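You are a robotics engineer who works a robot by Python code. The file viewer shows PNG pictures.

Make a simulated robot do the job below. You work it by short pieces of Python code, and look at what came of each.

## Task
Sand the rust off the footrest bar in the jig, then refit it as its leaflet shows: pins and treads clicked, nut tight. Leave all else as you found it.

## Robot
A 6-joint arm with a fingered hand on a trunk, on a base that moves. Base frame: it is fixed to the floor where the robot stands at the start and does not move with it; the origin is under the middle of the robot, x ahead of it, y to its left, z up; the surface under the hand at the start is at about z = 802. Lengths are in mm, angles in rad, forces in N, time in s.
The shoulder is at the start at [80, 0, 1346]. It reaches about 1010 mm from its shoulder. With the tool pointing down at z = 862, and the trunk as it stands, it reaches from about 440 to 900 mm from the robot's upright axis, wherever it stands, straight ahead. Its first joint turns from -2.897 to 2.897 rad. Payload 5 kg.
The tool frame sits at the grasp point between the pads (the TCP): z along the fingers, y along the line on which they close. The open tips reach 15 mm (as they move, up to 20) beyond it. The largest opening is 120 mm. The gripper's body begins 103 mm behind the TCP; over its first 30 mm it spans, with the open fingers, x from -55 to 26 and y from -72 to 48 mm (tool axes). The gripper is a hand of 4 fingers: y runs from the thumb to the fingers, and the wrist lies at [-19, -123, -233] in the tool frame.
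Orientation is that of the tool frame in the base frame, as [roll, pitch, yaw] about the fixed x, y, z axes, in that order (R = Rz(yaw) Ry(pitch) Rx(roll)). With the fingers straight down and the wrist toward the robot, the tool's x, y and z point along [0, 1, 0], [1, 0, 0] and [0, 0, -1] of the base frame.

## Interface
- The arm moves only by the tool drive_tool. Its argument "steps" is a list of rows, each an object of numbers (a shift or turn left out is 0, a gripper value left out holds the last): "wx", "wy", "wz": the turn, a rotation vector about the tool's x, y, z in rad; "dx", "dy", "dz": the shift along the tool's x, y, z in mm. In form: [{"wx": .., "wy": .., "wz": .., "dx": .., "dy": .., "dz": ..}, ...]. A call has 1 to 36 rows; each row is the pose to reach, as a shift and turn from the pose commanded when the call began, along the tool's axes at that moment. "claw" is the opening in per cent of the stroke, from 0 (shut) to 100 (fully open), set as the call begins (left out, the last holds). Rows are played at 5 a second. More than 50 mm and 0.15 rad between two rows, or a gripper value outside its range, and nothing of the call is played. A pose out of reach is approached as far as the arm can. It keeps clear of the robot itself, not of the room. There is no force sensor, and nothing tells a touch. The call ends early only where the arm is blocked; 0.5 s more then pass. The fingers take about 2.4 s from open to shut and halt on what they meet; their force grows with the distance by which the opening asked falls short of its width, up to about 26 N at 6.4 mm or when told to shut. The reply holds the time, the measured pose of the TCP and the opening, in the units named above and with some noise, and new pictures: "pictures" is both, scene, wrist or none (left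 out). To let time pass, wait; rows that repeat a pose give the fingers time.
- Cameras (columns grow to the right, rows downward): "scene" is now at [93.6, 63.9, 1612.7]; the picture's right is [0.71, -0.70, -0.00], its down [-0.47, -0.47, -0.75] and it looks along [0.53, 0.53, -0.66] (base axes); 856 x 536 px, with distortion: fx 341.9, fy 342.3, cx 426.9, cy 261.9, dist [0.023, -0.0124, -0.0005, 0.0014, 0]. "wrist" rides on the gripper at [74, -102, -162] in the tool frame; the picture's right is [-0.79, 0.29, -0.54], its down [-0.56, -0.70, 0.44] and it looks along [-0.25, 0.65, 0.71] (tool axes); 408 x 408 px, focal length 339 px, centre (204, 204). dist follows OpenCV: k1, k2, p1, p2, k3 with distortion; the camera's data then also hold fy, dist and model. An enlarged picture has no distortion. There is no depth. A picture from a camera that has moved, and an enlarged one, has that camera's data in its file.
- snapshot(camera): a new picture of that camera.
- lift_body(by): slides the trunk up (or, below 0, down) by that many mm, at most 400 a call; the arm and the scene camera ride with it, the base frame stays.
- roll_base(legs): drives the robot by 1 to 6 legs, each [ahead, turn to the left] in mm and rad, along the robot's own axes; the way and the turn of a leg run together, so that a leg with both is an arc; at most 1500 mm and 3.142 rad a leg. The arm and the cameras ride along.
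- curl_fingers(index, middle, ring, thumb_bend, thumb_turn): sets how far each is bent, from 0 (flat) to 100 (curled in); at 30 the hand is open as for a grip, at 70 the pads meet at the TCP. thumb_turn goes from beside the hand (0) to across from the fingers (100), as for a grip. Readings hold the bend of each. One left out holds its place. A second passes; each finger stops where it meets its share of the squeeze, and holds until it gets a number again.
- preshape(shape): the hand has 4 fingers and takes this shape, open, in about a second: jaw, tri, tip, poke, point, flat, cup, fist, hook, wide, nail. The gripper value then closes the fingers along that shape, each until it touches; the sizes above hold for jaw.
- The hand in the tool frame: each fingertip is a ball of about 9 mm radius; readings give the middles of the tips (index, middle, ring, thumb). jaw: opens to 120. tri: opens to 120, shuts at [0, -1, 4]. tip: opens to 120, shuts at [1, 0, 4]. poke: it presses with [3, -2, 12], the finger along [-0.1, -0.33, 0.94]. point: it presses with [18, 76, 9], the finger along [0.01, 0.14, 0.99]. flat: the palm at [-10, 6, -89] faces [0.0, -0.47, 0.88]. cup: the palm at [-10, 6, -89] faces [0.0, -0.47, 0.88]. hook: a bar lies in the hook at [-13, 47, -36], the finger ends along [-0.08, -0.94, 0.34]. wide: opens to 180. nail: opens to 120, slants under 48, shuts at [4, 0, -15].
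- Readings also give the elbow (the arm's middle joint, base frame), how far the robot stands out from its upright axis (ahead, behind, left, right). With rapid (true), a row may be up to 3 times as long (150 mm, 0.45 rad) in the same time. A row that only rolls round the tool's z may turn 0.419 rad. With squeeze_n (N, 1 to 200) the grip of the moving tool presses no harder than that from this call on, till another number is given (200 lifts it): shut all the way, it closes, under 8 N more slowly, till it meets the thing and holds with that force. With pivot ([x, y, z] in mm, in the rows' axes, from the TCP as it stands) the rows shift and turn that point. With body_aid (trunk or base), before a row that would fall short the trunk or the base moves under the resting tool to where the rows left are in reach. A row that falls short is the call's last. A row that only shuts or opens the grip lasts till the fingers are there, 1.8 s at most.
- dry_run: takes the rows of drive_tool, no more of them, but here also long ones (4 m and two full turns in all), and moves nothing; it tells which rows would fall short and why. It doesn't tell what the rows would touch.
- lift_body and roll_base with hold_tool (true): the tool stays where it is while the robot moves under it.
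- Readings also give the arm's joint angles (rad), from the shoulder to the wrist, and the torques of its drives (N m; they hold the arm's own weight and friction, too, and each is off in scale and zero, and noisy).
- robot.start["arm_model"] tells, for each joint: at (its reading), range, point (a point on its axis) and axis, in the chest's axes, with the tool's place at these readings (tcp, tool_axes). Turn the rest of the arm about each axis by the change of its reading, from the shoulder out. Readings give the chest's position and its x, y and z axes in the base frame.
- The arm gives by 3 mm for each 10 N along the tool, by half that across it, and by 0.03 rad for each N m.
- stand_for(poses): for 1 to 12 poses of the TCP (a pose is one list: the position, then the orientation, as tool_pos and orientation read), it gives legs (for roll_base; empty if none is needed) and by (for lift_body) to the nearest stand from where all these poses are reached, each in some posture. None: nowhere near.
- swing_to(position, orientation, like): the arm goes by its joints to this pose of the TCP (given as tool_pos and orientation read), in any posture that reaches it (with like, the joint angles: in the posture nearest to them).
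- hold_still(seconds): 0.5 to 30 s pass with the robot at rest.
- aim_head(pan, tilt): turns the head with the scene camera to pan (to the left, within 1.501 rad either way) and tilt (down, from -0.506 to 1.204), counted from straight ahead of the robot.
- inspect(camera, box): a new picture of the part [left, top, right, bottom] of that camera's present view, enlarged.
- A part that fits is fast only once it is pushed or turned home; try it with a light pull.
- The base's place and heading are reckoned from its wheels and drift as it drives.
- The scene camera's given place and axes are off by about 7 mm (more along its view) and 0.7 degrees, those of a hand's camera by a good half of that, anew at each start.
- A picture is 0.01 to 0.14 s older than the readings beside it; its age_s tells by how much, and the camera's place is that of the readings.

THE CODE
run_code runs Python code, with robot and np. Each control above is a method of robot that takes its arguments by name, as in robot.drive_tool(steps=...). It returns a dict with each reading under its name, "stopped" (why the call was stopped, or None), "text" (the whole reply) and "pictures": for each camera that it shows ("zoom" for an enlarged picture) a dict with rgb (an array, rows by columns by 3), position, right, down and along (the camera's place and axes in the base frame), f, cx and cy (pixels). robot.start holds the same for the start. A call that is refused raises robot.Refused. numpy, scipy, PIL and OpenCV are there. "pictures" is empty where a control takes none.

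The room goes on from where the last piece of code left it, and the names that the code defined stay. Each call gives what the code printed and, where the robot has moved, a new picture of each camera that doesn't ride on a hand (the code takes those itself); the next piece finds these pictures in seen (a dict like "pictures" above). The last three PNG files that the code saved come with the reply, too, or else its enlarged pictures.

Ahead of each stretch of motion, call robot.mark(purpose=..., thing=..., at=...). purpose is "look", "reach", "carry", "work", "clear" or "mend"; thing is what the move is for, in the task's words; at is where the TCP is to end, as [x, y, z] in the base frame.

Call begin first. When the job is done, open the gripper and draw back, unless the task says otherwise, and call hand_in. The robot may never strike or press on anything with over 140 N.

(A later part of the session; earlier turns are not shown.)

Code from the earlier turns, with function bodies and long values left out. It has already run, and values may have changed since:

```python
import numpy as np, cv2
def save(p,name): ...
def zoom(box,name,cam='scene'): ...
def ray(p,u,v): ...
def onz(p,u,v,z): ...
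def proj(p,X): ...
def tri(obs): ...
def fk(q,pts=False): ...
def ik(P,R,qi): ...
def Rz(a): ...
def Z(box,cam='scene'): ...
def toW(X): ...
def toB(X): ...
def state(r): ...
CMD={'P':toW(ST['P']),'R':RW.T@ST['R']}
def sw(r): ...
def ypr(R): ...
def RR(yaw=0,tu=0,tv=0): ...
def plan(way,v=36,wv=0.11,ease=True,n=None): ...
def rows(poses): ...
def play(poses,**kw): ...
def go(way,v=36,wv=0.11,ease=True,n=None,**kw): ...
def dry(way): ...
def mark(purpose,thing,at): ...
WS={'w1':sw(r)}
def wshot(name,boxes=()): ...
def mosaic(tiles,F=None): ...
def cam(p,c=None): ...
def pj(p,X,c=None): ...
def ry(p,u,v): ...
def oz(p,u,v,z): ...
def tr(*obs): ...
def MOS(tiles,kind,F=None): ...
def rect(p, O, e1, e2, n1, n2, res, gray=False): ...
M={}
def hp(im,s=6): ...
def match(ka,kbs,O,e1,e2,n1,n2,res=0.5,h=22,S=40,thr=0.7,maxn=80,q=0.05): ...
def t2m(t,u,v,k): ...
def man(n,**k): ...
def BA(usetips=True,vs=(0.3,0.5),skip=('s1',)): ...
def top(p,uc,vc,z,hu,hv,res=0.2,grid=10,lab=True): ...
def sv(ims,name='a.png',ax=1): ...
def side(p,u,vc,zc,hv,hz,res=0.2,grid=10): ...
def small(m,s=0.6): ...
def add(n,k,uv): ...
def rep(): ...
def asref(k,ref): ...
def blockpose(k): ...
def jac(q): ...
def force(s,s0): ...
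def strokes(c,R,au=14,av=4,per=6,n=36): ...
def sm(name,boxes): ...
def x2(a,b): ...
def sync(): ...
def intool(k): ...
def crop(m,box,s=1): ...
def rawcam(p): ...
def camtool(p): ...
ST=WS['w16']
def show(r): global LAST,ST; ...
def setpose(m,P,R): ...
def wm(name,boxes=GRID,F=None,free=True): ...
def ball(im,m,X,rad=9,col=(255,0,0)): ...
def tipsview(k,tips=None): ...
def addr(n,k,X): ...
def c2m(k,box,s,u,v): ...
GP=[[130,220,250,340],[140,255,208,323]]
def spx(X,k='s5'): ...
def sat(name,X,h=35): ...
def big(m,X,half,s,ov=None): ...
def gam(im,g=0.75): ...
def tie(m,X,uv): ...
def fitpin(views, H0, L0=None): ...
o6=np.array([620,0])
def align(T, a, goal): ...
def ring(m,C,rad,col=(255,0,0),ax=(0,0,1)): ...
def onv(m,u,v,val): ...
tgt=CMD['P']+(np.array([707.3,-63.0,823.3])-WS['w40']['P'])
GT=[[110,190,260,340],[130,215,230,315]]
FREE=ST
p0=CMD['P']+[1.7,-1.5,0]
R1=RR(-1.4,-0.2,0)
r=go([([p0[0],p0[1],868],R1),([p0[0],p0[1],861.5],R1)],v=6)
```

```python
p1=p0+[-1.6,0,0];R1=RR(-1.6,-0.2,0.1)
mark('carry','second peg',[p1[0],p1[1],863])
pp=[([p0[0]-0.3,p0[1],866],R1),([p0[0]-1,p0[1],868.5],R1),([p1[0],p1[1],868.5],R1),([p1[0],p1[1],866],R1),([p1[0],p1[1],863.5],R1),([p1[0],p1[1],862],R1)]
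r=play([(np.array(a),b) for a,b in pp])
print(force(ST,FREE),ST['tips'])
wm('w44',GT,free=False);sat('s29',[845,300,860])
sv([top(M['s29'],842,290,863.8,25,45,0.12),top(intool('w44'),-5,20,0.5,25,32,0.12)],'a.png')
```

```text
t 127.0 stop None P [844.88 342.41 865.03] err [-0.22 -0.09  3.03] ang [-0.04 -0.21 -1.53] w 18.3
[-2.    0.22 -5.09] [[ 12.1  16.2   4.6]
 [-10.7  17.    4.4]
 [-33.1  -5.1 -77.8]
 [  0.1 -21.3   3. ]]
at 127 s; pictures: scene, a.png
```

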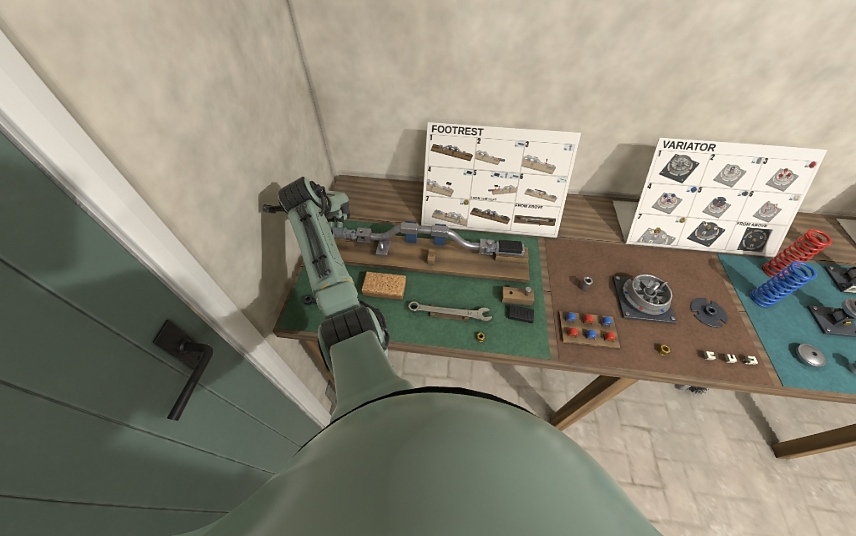

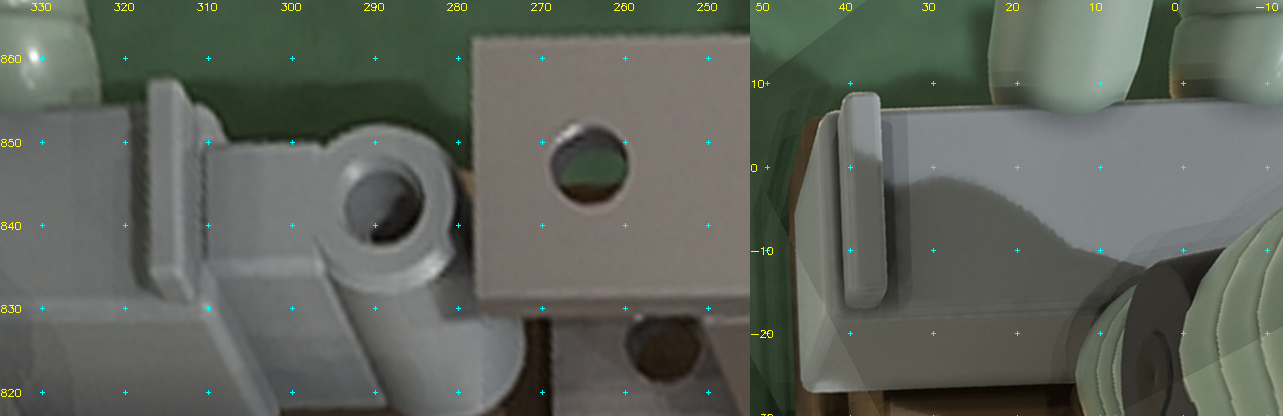

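```python
p2=CMD['P'].copy()
mark('work','slide the second peg into the left clevis',p2+[0.3,-26.7,1.8])
r=go([(p2+[0.2,-4,1.6],None),(p2+[0.3,-26.8,1.6],None)],v=6)
print(force(ST,FREE),ST['tips'])
wm('w45',GT,free=False);sat('s30',[845,290,860])
sv([top(M['s30'],842,270,863.8,25,35,0.1),gam(big(M['s30'],[843,265,865],50,5)['rgb'])],'a.png')
```

```text
t 128.7 stop None P [844.91 314.96 865.12] err [-0.49 -0.74  1.52] ang [-0.05 -0.07 -1.43] w 18.2
[-1.54 -1.65 -5.12] [[ 12.3  15.6   3.5]
 [-10.7  17.    4.4]
 [-33.1  -5.1 -77.8]
 [  0.8 -21.2   3. ]]
at 129 s; pictures: scene, a.png
```

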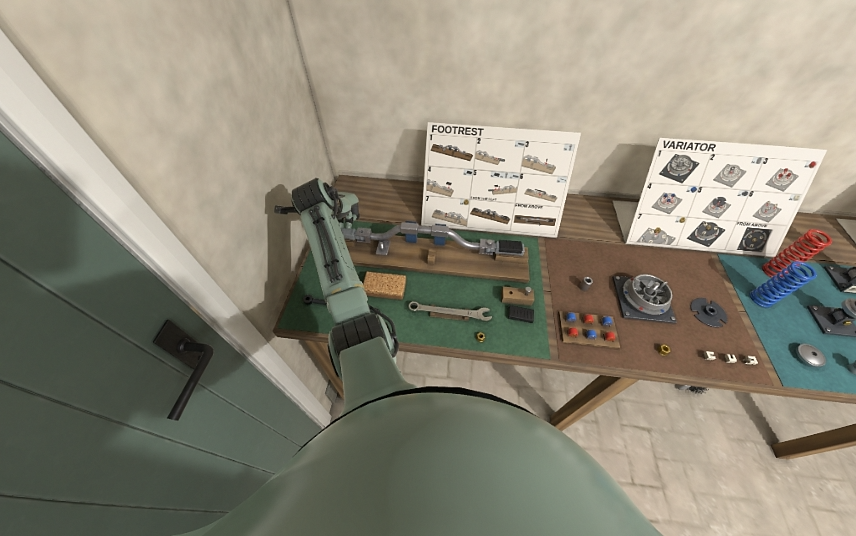

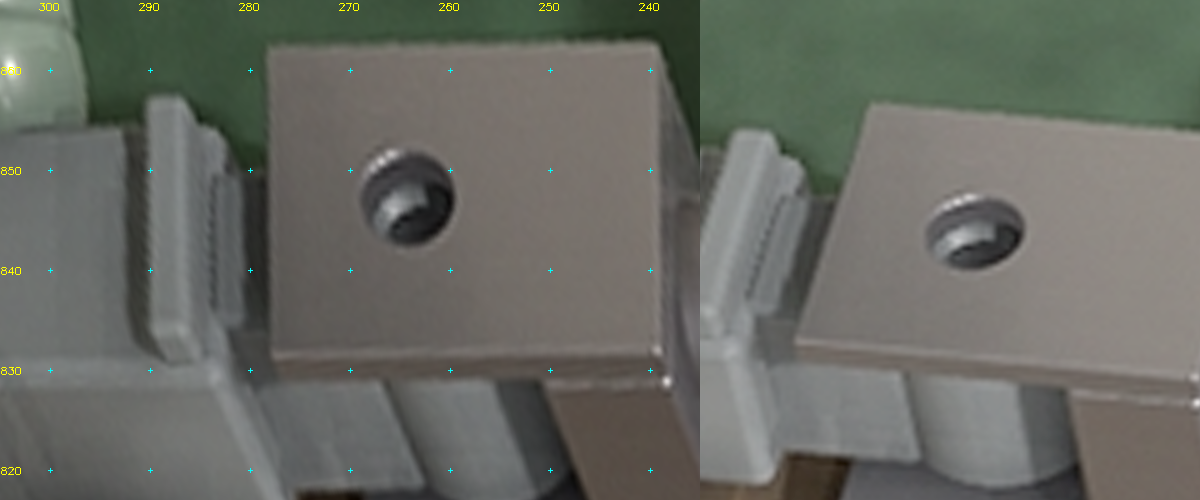

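```python
p3=CMD['P'].copy()+[0,0,1]
mark('reach','second pin',[712,-206,880])
pp=[(p3,CMD['R'])]*3+plan([(p3+[-2,0,24],RR(-1)),([775,250,905],RR(0)),([722,-100,900],RR(0)),([712,-206,880],RR(0))],v=42)
r=play(pp,claw=32)
wm('w46',[[130,220,250,340],[150,255,230,335]]);sat('s31',[845,300,860])
sv([top(M['s5'],713,-206,856.4,14,18,0.08),top(M['w46'],713,-206,856.4,14,18,0.08)],'a.png')
sv([top(M['s31'],842,305,863.8,25,65,0.12)],'b.png');print(WS['w46']['P'])
```

```text
t 134.7 stop None P [ 711.19 -208.13  879.84] err [-0.81 -2.13 -0.16] ang [ 0.07  0.13 -0.12] w 39.3
[ 711.68 -206.85  879.93]
at 135 s; pictures: scene, a.png, b.png
```

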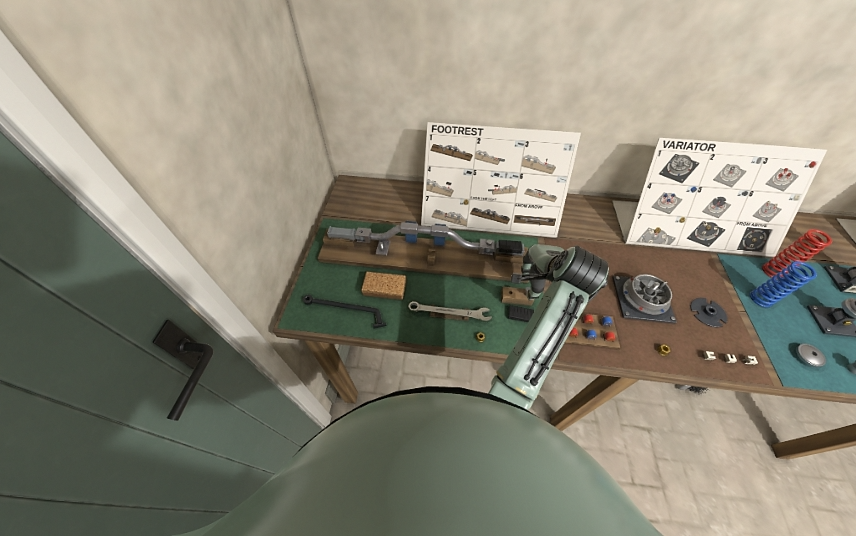

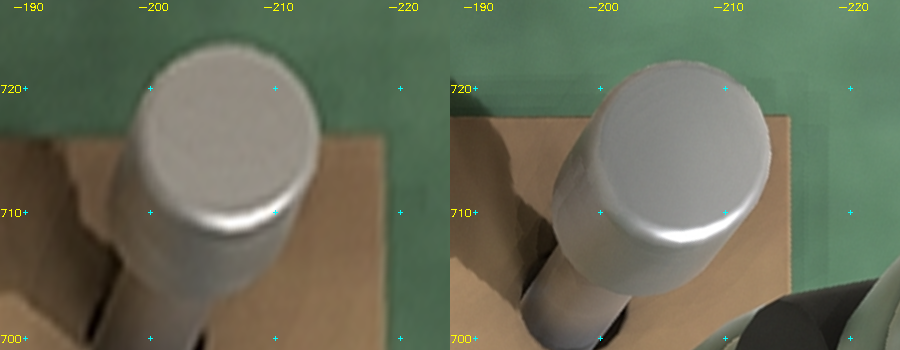

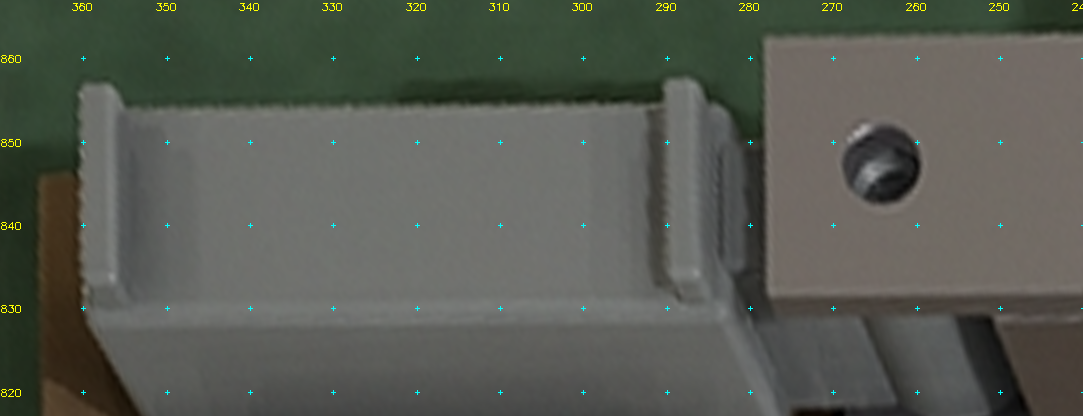

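```python
d=np.array([715.1,-206.5,856.4])-WS['w46']['P']+[-2.3,0.3,0.2]
tgt=CMD['P']+d
mark('reach','second pin',tgt)
r=go([(tgt+[0,0,10],None),(tgt,None)],v=12,claw=22)
GP2=[[150,215,250,315],[170,240,238,308]]
wm('w47',GP2)
sv([top(intool('w47'),0,0,-0.3,22,22,0.09)])
```

```text
t 136.0 stop None P [ 712.65 -205.87  858.  ] err [-0.47 -0.52  1.33] ang [-0.05  0.16 -0.09] w 25.8
at 136 s; pictures: scene, a.png
```

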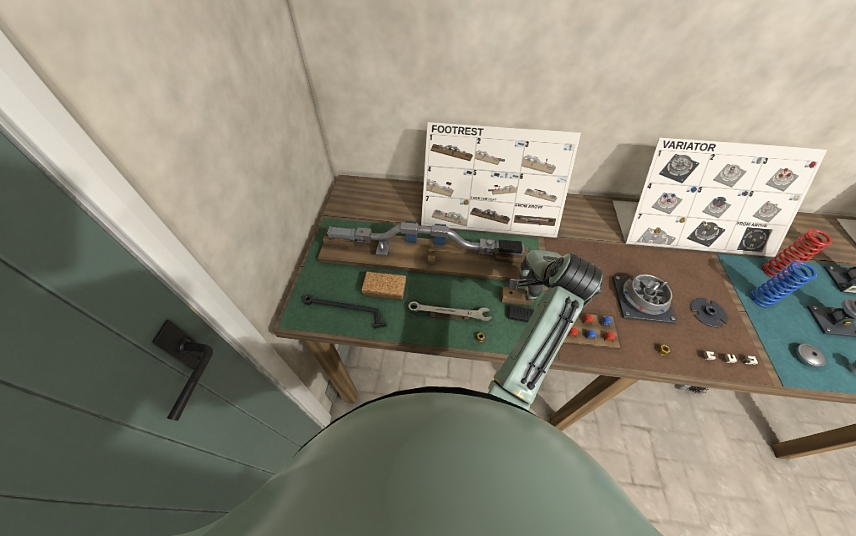

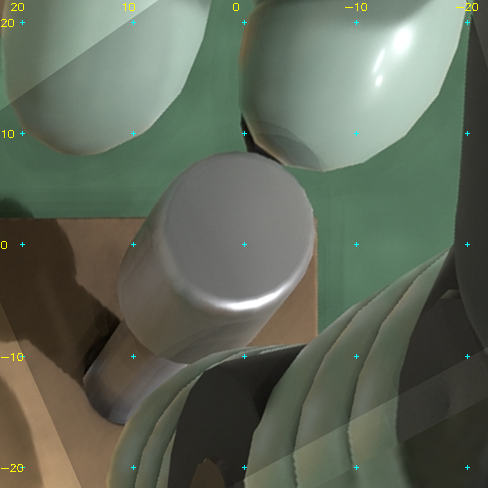

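```python
r=go([(CMD['P']+[0,0,-0.6],None)],claw=0,squeeze_n=16,n=1);print(ST['tips'],r['bend'])
if ST['w']<5: r=go([(CMD['P'],None)],n=1);print(ST['tips'])
mark('carry','second pin',CMD['P']+[0,0,48])
r=go([(CMD['P']+[0,0,46],None)],v=13);print(ST['tips'],r['bend'])
wm('w48',GP);sat('s32',ST['P']+[0,0,-20])
sv([crop(M['w48'],[130,220,250,340],0.7),M['s32']['rgb'][20:520,200:700]])
```

```text
t 137.3 stop None P [ 712.71 -206.05  856.26] err [-0.42 -0.71  0.2 ] ang [-0.06  0.14 -0.12] w 5.4
[[ 10.8  12.    4.8]
 [-12.4  11.2   4.9]
 [-32.9  -8.  -67.1]
 [  0.3 -13.5   3. ]] [68.0, 69.0, 96.0, 68.0, 100.0]
t 139.0 stop None P [ 712.04 -204.87  902.33] err [-1.08  0.48  0.26] ang [-0.11  0.12 -0.06] w 5.2
[[ 12.4   9.8   4.9]
 [-11.7   9.7   3.8]
 [-34.2  -5.8 -77.2]
 [  1.7 -12.1   2.4]] [70.0, 69.0, 100.0, 68.0, 100.0]
at 139 s; pictures: scene, a.png
```

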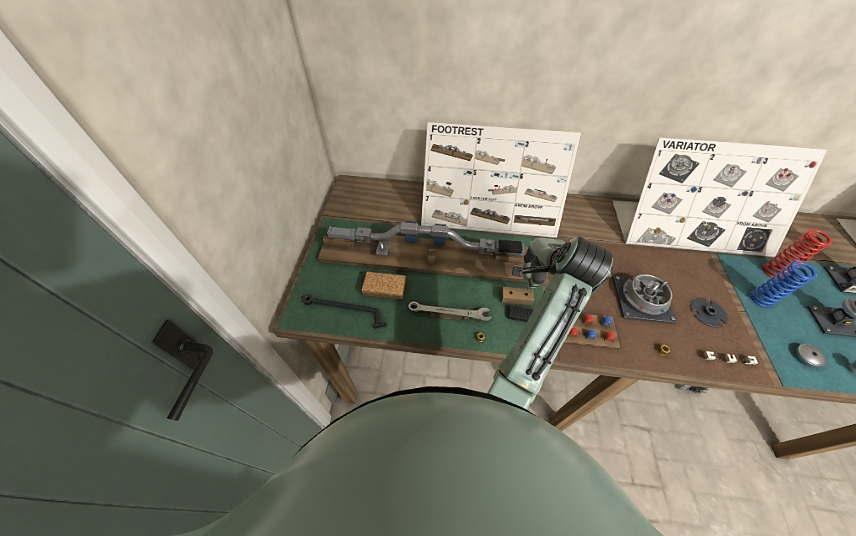

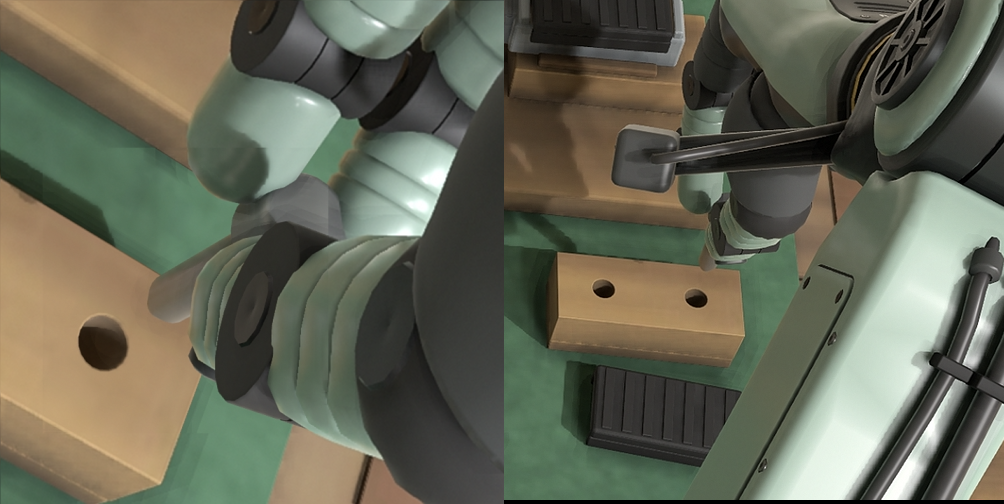

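```python
R1=RR(-28)
print(dry([([843,262,922],R1),([843,262,876],R1)]))
mark('carry','second pin',[842,262,921])
r=go([([722,-120,925],RR(-4)),([760,170,938],RR(-20)),([832,256,936],R1),([842,262,921],R1)],v=40);print(ST['tips'])
wm('w49',GP);sat('s33',[843,262,890])
HL=np.array([843.1,262.5,868.6])
Bs=big(M['s33'],HL+[0,0,22],62,5);Bw=big(M['w49'],HL+[0,0,10],124,2.5)
sv([gam(Bs['rgb']),Bw['rgb']])
```

```text
every row is in reach
fingertips at the last pose, as now bent (base frame): [[796.0, 415.0, 872.0], [789.0, 392.0, 872.0], [767.0, 377.0, 953.0], [772.0, 411.0, 873.0]]
t 143.1 stop None P [840.59 260.79 920.98] err [-1.41 -1.21 -0.02] ang [ -0.1   -0.04 -27.93] w 4.7
[[ 11.5   9.8   5.3]
 [-11.6  10.5   5.4]
 [-32.4  -4.9 -77.1]
 [  0.4 -11.4   2.6]]
at 143 s; pictures: scene, a.png
```

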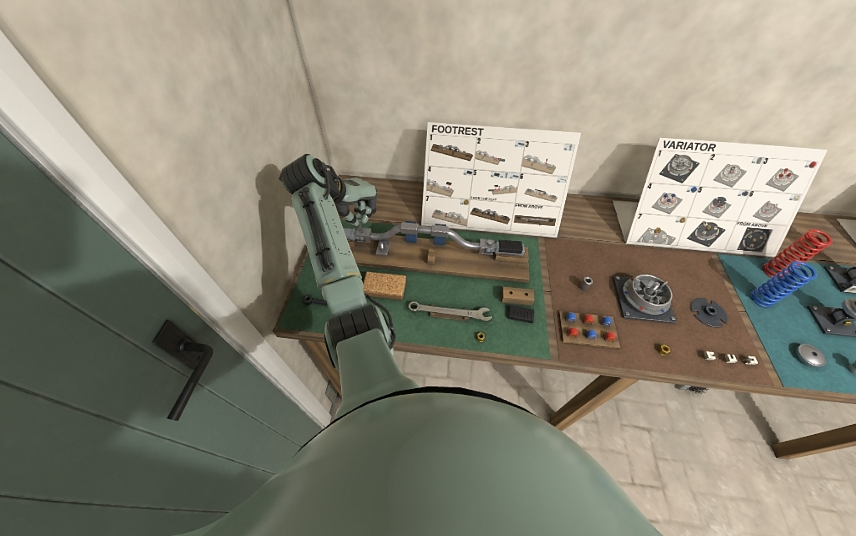

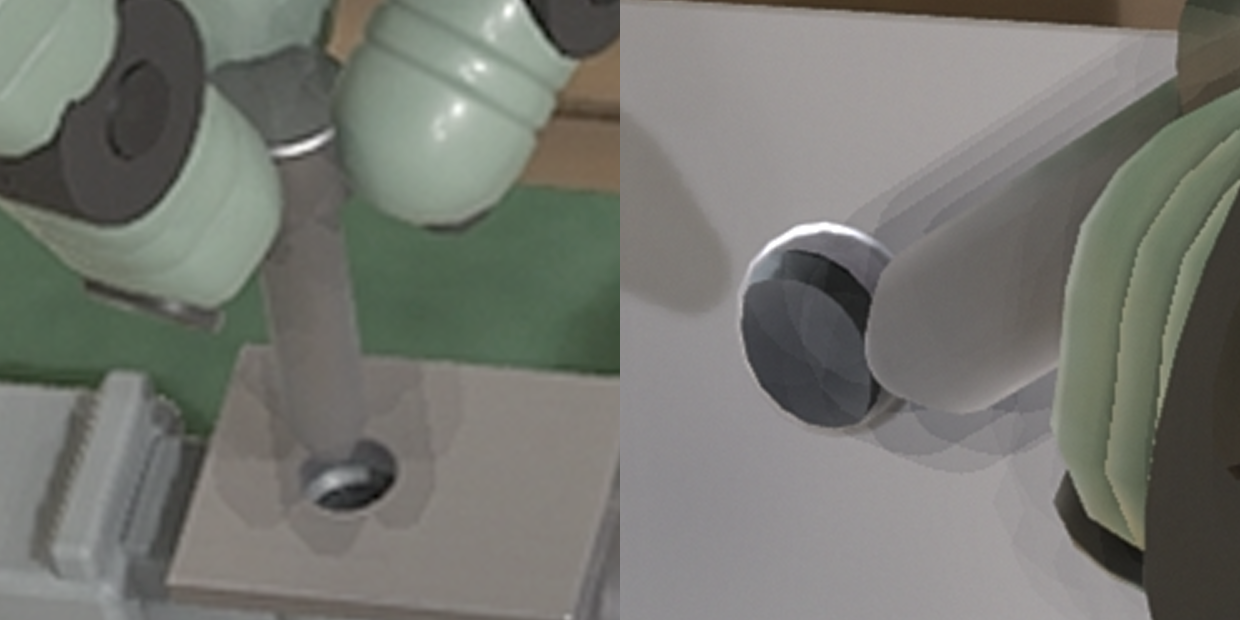

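```python
vs=tie(Bs,HL,(349,475));vw=tie(Bw,HL,(828-620,327))
H,ax,L=fitpin([(vs,[(262,280),(278,400),(347,240),(357,330),(363,410)],[(328,457),(305,447),(350,446)],[(290,45),(240,60),(325,137),(285,153),(335,62)]),
 (vw,np.array([(900,252),(1040,163),(1170,80),(985,407),(1055,365)])-o6,np.array([(866,345),(877,382),(875,298)])-o6,[])],ST['P']+[0,0,2],43.6)
P1,R1=align(H+ax*L,ax,HL+[0,0,2.0]);print(P1-CMD['P'],ypr(R1))
mark('carry','second pin',P1)
r=go([(P1,R1)],v=6,wv=0.04)
wm('w50',GP);sat('s34',[843,262,890])
Bs=big(M['s34'],HL+[0,0,18],62,5);Bw=big(M['w50'],HL+[0,0,5],124,2.5)
sv([gam(Bs['rgb']),Bw['rgb']])
```

```text
tie px [-0.76  0.35] mm [-0.07  0.03]
tie px [ -2.9  -40.98] mm [-0.14 -1.99]
head [842.24 261.02 920.34] tip [840.21 262.67 876.93] lean deg (u,v) [-2.67  2.18] L,rt,r [43.49  2.52  3.94] res [-0.01  0.08  0.29  0.11 -0.31  0.05 -0.19 -0.05  0.28 -0.33 -0.35  0.18 -0.2  -0.14 -0.05  0.04  0.03 -0.06 -0.13  0.12  0.17 -0.04 -0.03 -0.05]
[ 0.84  1.5  -6.32] [ -0.67  -3.38 -27.98]
t 144.0 stop None P [841.6  263.48 915.42] err [-1.24 -0.02  0.74] ang [ -0.75  -3.3  -27.87] w 4.7
at 144 s; pictures: scene, a.png
```

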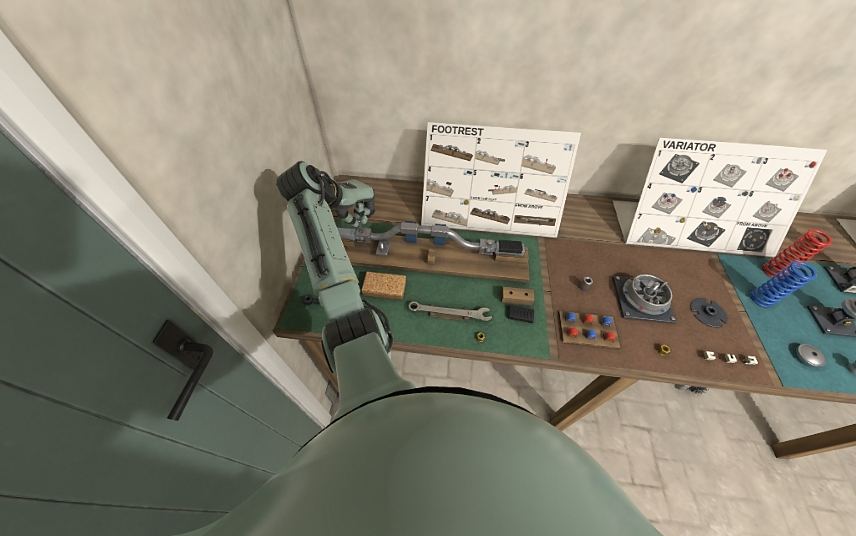

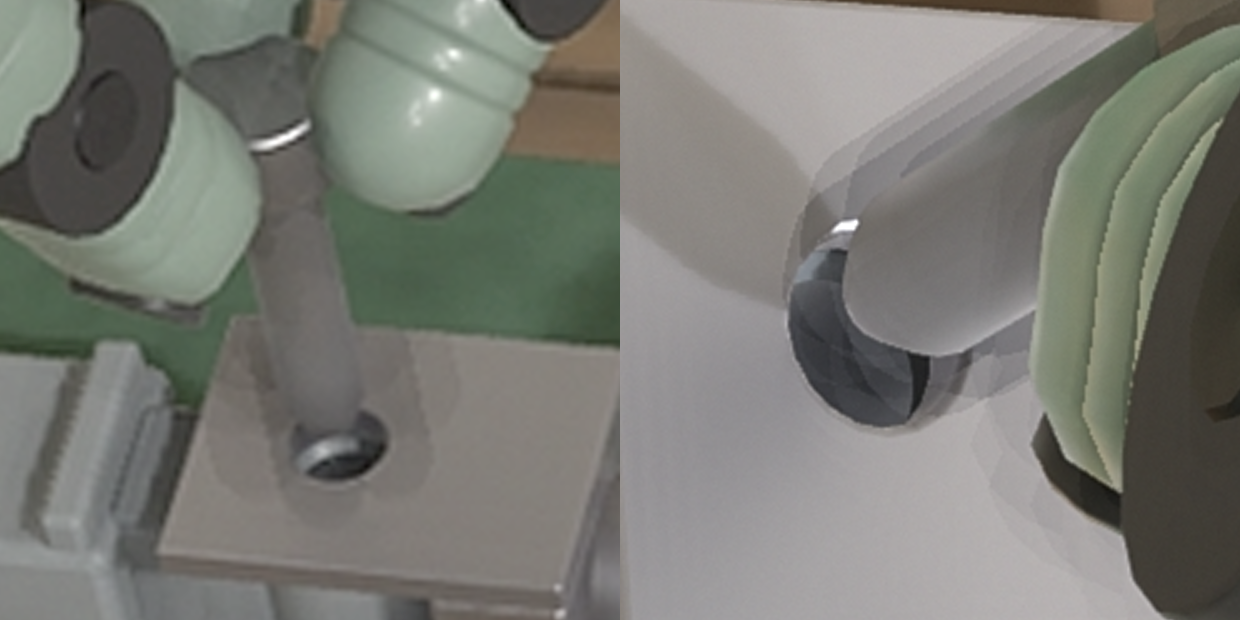

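```python
vs=tie(Bs,HL,(340,445));vw=tie(Bw,HL,(876-620,323))
H,ax,L=fitpin([(vs,[(252,280),(280,385),(326,220),(347,305),(363,385)],[(330,431),(308,424),(352,418)],[(268,35),(220,52),(302,131),(265,147),(312,55)]),
 (vw,np.array([(875,197),(1015,107),(1150,22),(960,352),(1033,310)])-o6,np.array([(843,288),(853,325),(850,243)])-o6,[])],ST['P']+[0,0,2],43.6)
T=H+ax*L;d=HL-T;d[2]=0;print(d)
d=np.clip(d,-2.5,2.5)
FREE=ST;p0=CMD['P']+d;zt=T[2]
mark('work','put the second pin through clevis and peg',p0+[0,0,-(zt-847)])
r=go([(p0+[0,0,-0.3],None),(p0+[0,0,-5],None),(p0+[0,0,-(zt-846)],None)],v=3.3,ease=False)
print(force(ST,FREE),ST['tips'])
sat('s35',[843,262,890]);wm('w51',GP,free=False)
b=big(M['s35'],HL+[0,0,5],62,4);b['rgb']=gam(b['rgb']);ring(b,HL+[0,0,20.4],7);ring(b,HL,4.7,(0,255,0))
sv([b['rgb'],big(M['w51'],HL+[0,0,5],165,1.5)['rgb']])
```

```text
tie px [0.32 1.17] mm [0.03 0.11]
tie px [ -1.76 -20.44] mm [-0.08 -0.97]
head [843.46 263.66 915.62] tip [843.88 263.45 872.09] lean deg (u,v) [ 0.55 -0.27] L,rt,r [43.54  2.58  3.91] res [ 0.11 -0.23 -0.09  0.11 -0.04 -0.24 -0.44 -0.05  0.46 -0.47 -0.12  0.03 -0.17 -0.21 -0.03  0.07  0.17  0.11  0.11  0.46  0.15 -0.01 -0.05 -0.03]
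[-0.78 -0.95  0.  ]
t 146.1 stop None P [841.48 262.25 891.11] err [-0.58 -0.3   2.52] ang [ -0.61  -3.44 -27.92] w 4.7
[ 0.3   0.09 -5.4 ] [[ 12.2  10.2   4.2]
 [-10.6  10.2   3.8]
 [-32.4  -4.9 -77.1]
 [  0.4 -11.4   2.6]]
at 146 s; pictures: scene, a.png
```

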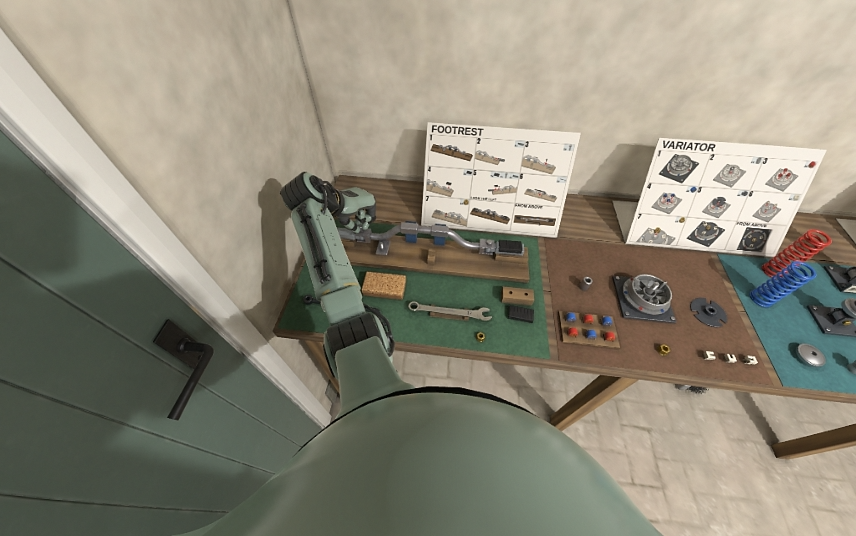

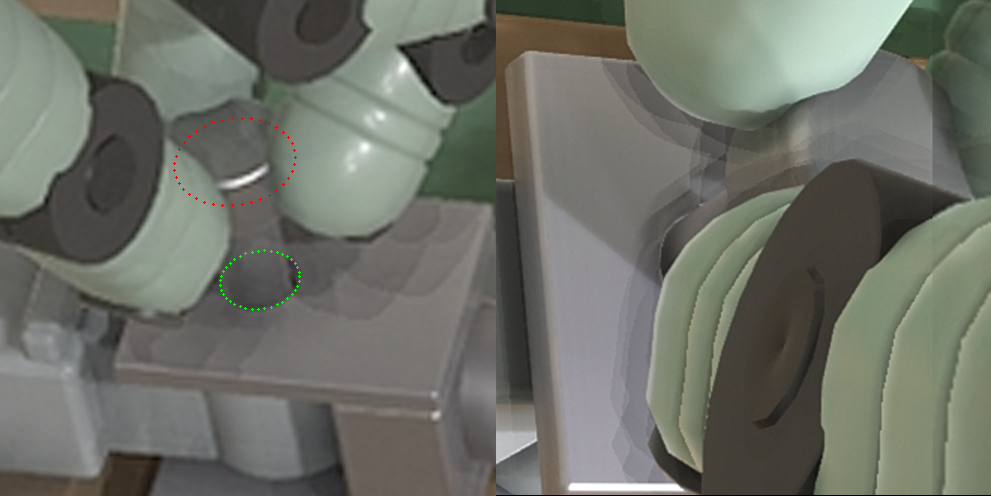

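```python
p0=CMD['P'].copy();R1=CMD['R'];pt=np.array([845.0,261.6,909.5])
mark('reach','head of the second pin',pt)
pp=[(p0+[0,0,1.5],R1),(p0+[0,0,2],R1),(p0+[0,0,2],R1)]
CMD['P']=p0+[0,0,2];pp+=plan([(pt,RR(-28))],v=10,wv=0.05);CMD['P']=p0
r=play(pp,claw=20,squeeze_n=200)
r=go([(pt,None)],claw=0,n=1);print(ST['tips'])
FREE=ST
sat('s36',[843,262,890]);b0=big(M['s36'],HL+[0,0,10],62,4);b0['rgb']=gam(b0['rgb']);ring(b0,HL+[0,0,20.4],7)
sv(b0['rgb'])
```

```text
t 147.8 stop None P [844.28 262.04 909.41] err [-0.72  0.44 -0.09] ang [ -0.09   0.15 -27.92] w 26.3
t 149.5 stop None P [844.4  262.11 909.37] err [-0.6   0.51 -0.13] ang [ -0.09   0.15 -27.91] w 0.2
[[ 11.8   3.4   5.2]
 [-11.1   5.2   4.7]
 [-33.2  -8.3 -66. ]
 [ -0.3  -7.8   4.4]]
at 150 s; pictures: scene, a.png
```

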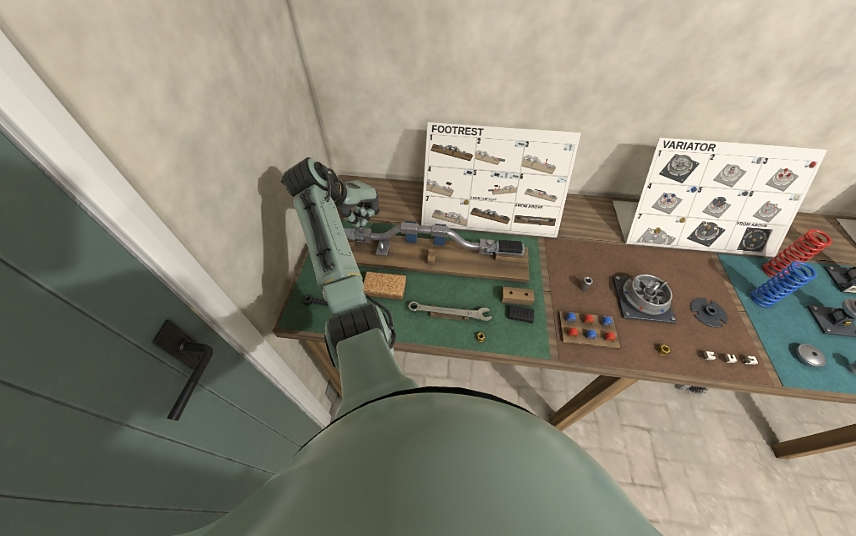

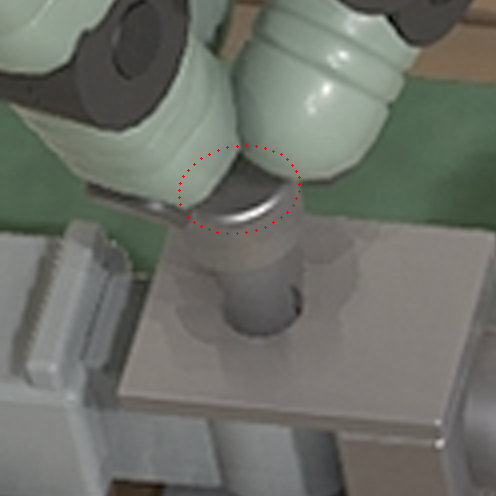

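```python
mark('work','press the second pin till it clicks',[pt[0],pt[1],889])
r=go([([pt[0],pt[1],903],None),([pt[0],pt[1],877.5],None)],v=4)
print(force(ST,FREE),ST['tips'])
sat('s37',[843,262,890]);b0=big(M['s37'],HL+[0,0,3],62,4);b0['rgb']=gam(b0['rgb']);ring(b0,HL+[0,0,10],7);ring(b0,HL,7.2,(0,255,0))
sv(b0['rgb'])
```

```text
t 152.5 stop None P [843.8  264.38 888.69] err [-1.2   2.78 11.19] ang [  0.41  -0.09 -27.83] w 0.2
[  3.68  -2.52 -16.5 ] [[ 10.7   6.8   4.5]
 [-13.4  -3.5   0.5]
 [-32.6  -5.1 -78. ]
 [  0.4   0.6   0. ]]
at 152 s; pictures: scene, a.png
```

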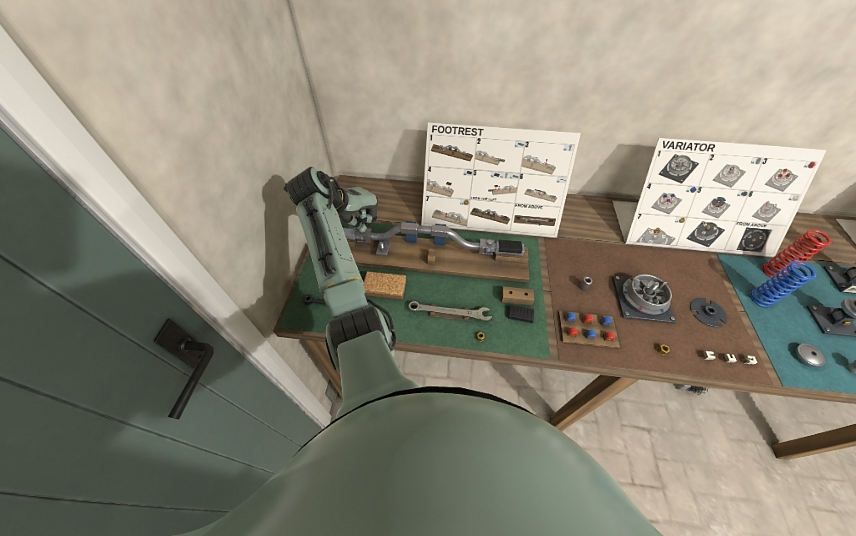

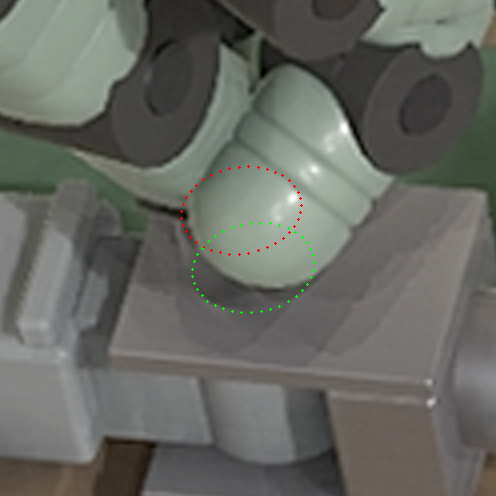

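```python
R2=RR(-94.4)
print(dry([([667,-195,850],R2),([667,-195,818],R2),([635,-195,820],R2),([635,-195,845],RR(-50)),([635,-195,818],RR(-4))]))
mark('reach','second tread',[667,-195,848])
pp=plan([([pt[0],pt[1],895],None),([pt[0]-2,pt[1]-1,912],None)],n=3)
r=play(pp)
wm('w52',[[150,235,230,315],[150,260,218,328]]);sat('s38',[843,262,890])
b0=big(M['s38'],HL+[0,0,3],62,4);b0['rgb']=gam(b0['rgb']);ring(b0,HL+[0,0,10],7);ring(b0,HL,7.2,(0,255,0))
r=go([([770,200,915],RR(-42)),([680,-120,890],RR(-88)),([667,-195,848],R2)],v=42,claw=62)
wm('w53',[[x,y,x+130,y+130] for y in (160,275) for x in (40,150)]);sat('s39',[843,300,870])
b1=big(M['s39'],HL+[0,0,3],62,4);b1['rgb']=gam(b1['rgb']);ring(b1,HL+[0,0,10],7);ring(b1,HL,7.2,(0,255,0))
sv([b1['rgb'],top(M['w53'],675,-195,817,35,48,0.15)]);print(WS['w53']['P'],ST['tips'])
```

```text
every row is in reach
fingertips at the last pose, as now bent (base frame): [[665.0, -69.0, 813.0], [657.0, -93.0, 817.0], [658.0, -114.0, 896.0], [660.0, -79.0, 818.0]]
t 153.4 stop None P [841.99 261.8  912.23] err [-1.01  1.2   0.23] ang [ -0.07   0.16 -27.94] w 0.2
t 157.1 stop None P [ 667.25 -195.1   845.75] err [ 0.25 -0.1  -2.25] ang [ -0.06  -0.02 -94.53] w 74.8
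[ 667.1  -195.04  847.1 ] [[ 11.3  45.7   4.8]
 [-10.6  45.9   4.9]
 [-34.1  -8.5 -64.8]
 [ -0.3 -46.8   3.4]]
at 157 s; pictures: scene, a.png
```

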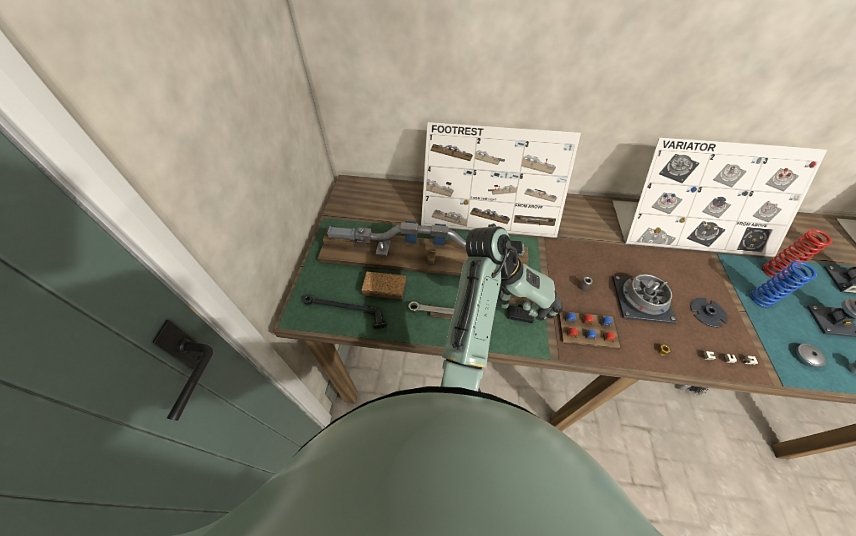

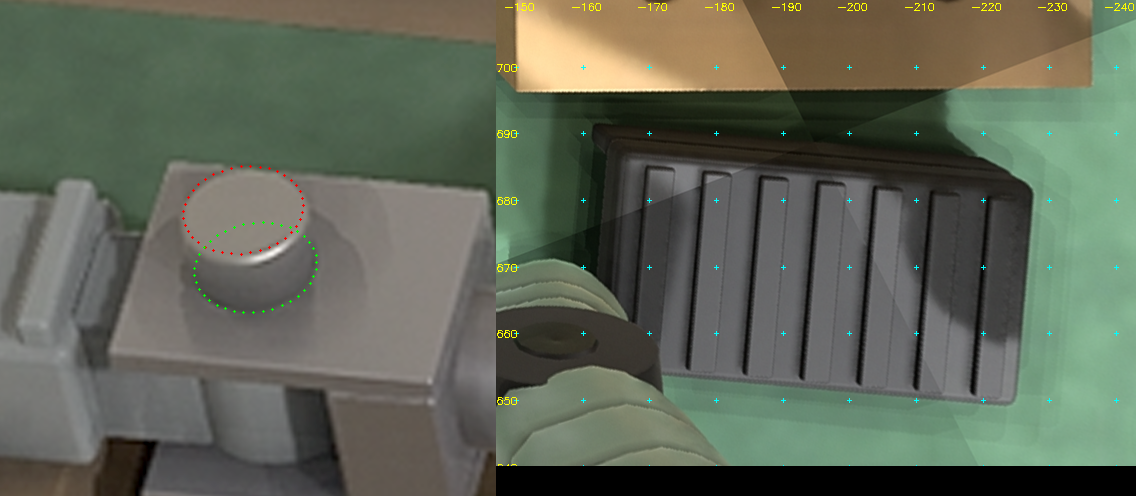

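```python
tgt=CMD['P']+(np.array([667.8,-196,818.7])-WS['w53']['P'])
mark('reach','second tread',tgt)
r=go([(tgt+[0,0,8],None),(tgt,None)],v=12)
r=go([(CMD['P'],None)],claw=0,n=1);print(ST['tips'])
mark('carry','second tread, clear of the pin holder',tgt+[-33,0,0])
r=go([(tgt+[-4,0,3],None),(tgt+[-29,0,3],None),(tgt+[-33,0,0.2],None)],v=12)
p0=CMD['P'].copy()
mark('reach','second tread, by its sides',p0+[0,0,26])
pp=[(p0,R2)]*3+plan([(p0+[0,0,22],R2)],n=2)
r=play(pp,claw=60)
r=go([(p0+[0,0,30],RR(-50)),(p0+[0,0,26],RR(-4.4))],claw=36,wv=0.145)
wm('w54',[[x,y,x+130,y+130] for y in (160,275) for x in (100,150)])
sv([top(M['w54'],645,-195,817,45,45,0.15)]);print(WS['w54']['P'],ST['tips'])
```

```text
t 158.5 stop None P [ 667.59 -195.88  819.39] err [-0.11  0.08 -0.21] ang [  0.09  -0.2  -94.48] w 74.8
t 159.8 stop None P [ 667.8  -195.92  819.67] err [0.1  0.04 0.07] ang [  0.15  -0.2  -94.47] w 56.6
[[ 10.4  36.8   5. ]
 [-11.6  37.2   3.7]
 [-33.1  -8.9 -69.1]
 [ -0.3 -38.6   4.2]]
t 161.3 stop None P [ 635.19 -196.35  819.65] err [ 0.49 -0.39 -0.14] ang [  0.19  -0.22 -94.47] w 53.8
t 163.5 stop None P [ 635.16 -195.96  841.53] err [ 0.46  0.   -0.27] ang [  0.12  -0.24 -94.48] w 72.2
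t 167.1 stop None P [ 634.89 -196.94  845.2 ] err [ 0.19 -0.98 -0.6 ] ang [-0.19  0.06 -4.42] w 43.7
[ 634.78 -196.35  845.56] [[ 11.9  31.1   4.7]
 [-12.5  30.8   5.2]
 [-33.7  -9.1 -64.6]
 [  0.4 -31.8   3.3]]
at 167 s; pictures: scene, a.png
```

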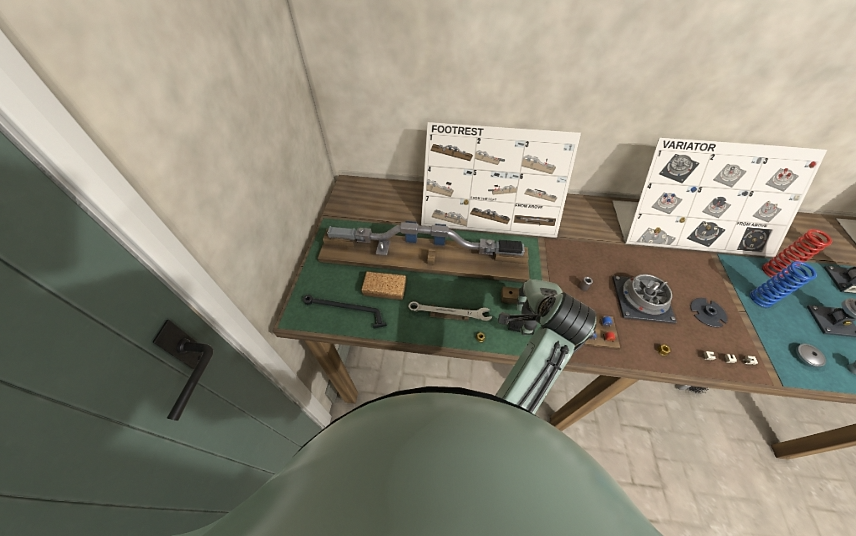

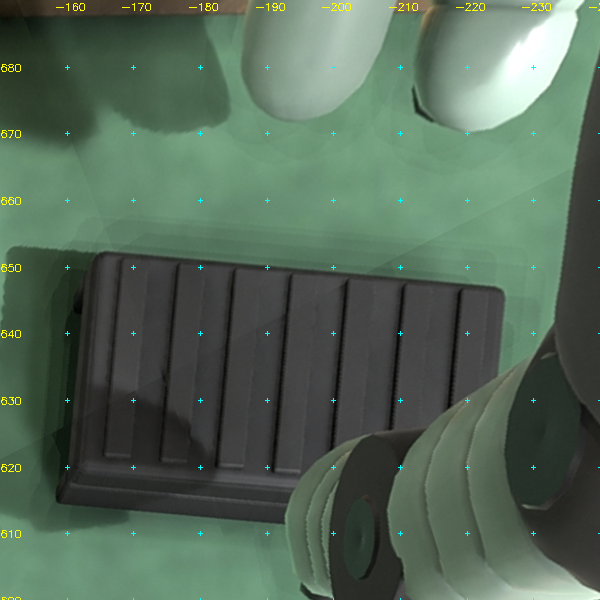

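```python
tgt=CMD['P']+(np.array([634.6,-194.8,818.4])-WS['w54']['P'])
mark('reach','second tread',tgt)
R1=RR(-5.1,0.1,0)
r=go([(tgt+[0,0,8],R1),(tgt,R1)],v=12)
GT=[[70,170,200,300],[130,200,260,330],[140,215,225,300]]
wm('w55',GT)
r=go([(CMD['P'],None)],claw=0);print(ST['tips'],r['bend'])
wm('w56',GT);sat('s40',[843,310,870])
mark('carry','second tread',[844,321.5,888])
r=go([(tgt+[0,3,35],RR(-5)),([700,0,900],RR(-3)),([785,290,908],RR(0)),([838,320,903],RR(0.6)),([844,321.5,888],RR(0.8))],v=42)
wm('w57',GT);sat('s41',[843,310,870])
sv([gam(top(intool(k),0,8,-1.4,30,36,0.15)) for k in ('w55','w56','w57')])
sv([top(M['s40'],842,320,864.2,22,45,0.13),gam(big(M['s41'],[843,300,875],77,3)['rgb'])],'b.png')
```

```text
t 168.1 stop None P [ 633.85 -194.34  818.91] err [-0.67  0.06  0.27] ang [-0.13  0.16 -4.99] w 43.7
t 169.2 stop None P [ 633.77 -194.27  819.21] err [-0.75  0.14  0.57] ang [-0.17  0.09 -4.99] w 30.6
[[ 10.4  21.6   5.3]
 [-10.7  22.3   4.8]
 [-33.6  -8.  -68. ]
 [  0.2 -25.7   4.1]] [62.0, 61.0, 96.0, 59.0, 100.0]
t 174.0 stop None P [842.74 321.95 888.  ] err [-1.26  0.45  0.  ] ang [0.17 0.29 1.01] w 26.8
at 174 s; pictures: scene, a.png, b.png
```

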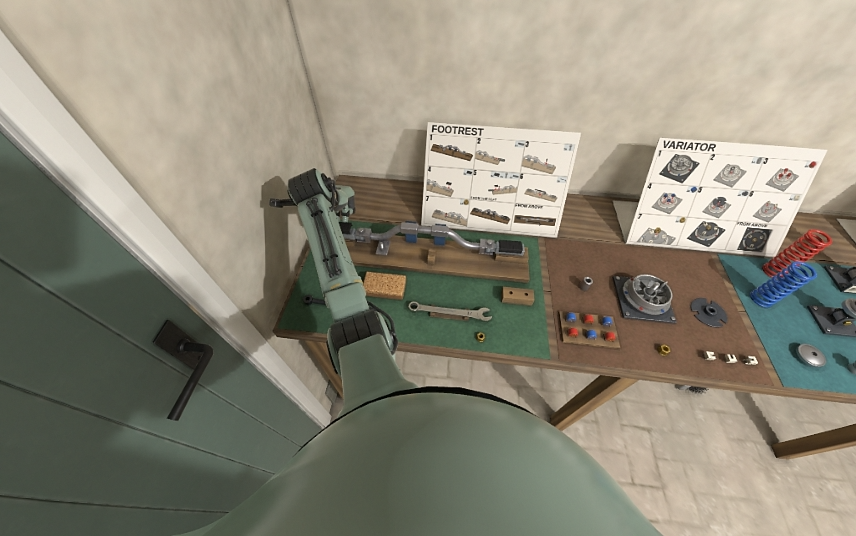

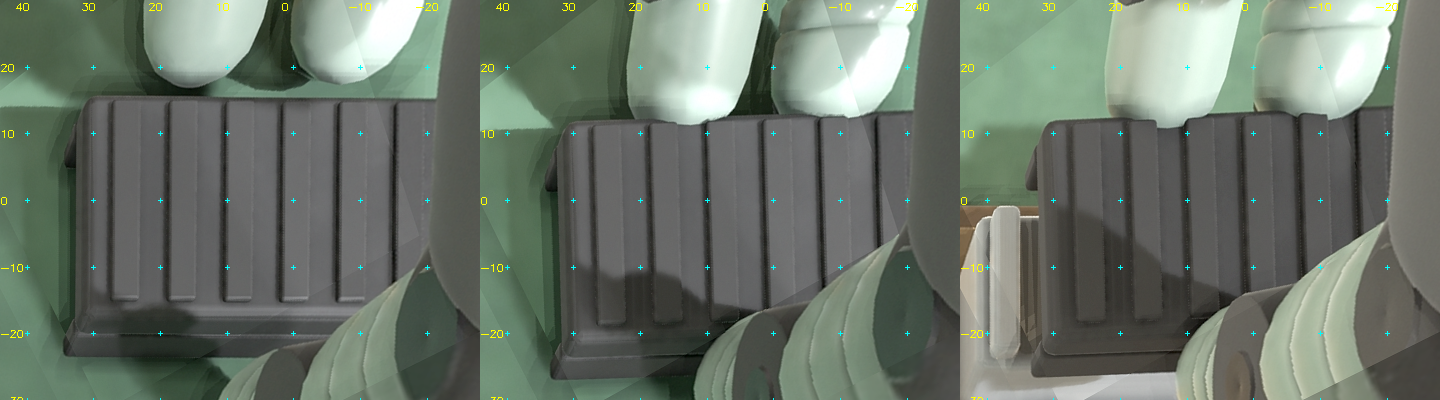

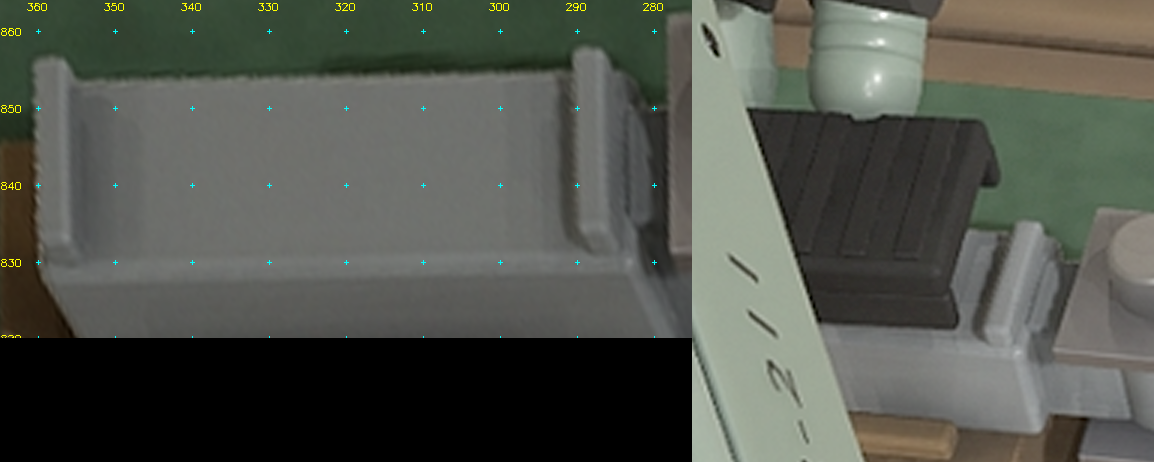

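```python
FREE=ST
p0=CMD['P']+[1.2,-1.5,0];R1=RR(-1.0,0,-0.2)
mark('carry','second tread',[p0[0],p0[1],881])
r=go([([p0[0],p0[1],885],R1),([p0[0],p0[1],881],R1)],v=4)
wm('w58',GT);sat('s42',[843,310,870])
sv([gam(top(intool('w58'),0,16,-1.4,30,36,0.11)),gam(big(M['s42'],[843,300,870],60,4.5)['rgb'])])
```

```text
t 175.2 stop None P [843.77 320.08 880.73] err [-1.43  0.08 -0.27] ang [ 0.18 -0.3  -0.9 ] w 26.8
at 175 s; pictures: scene, a.png
```

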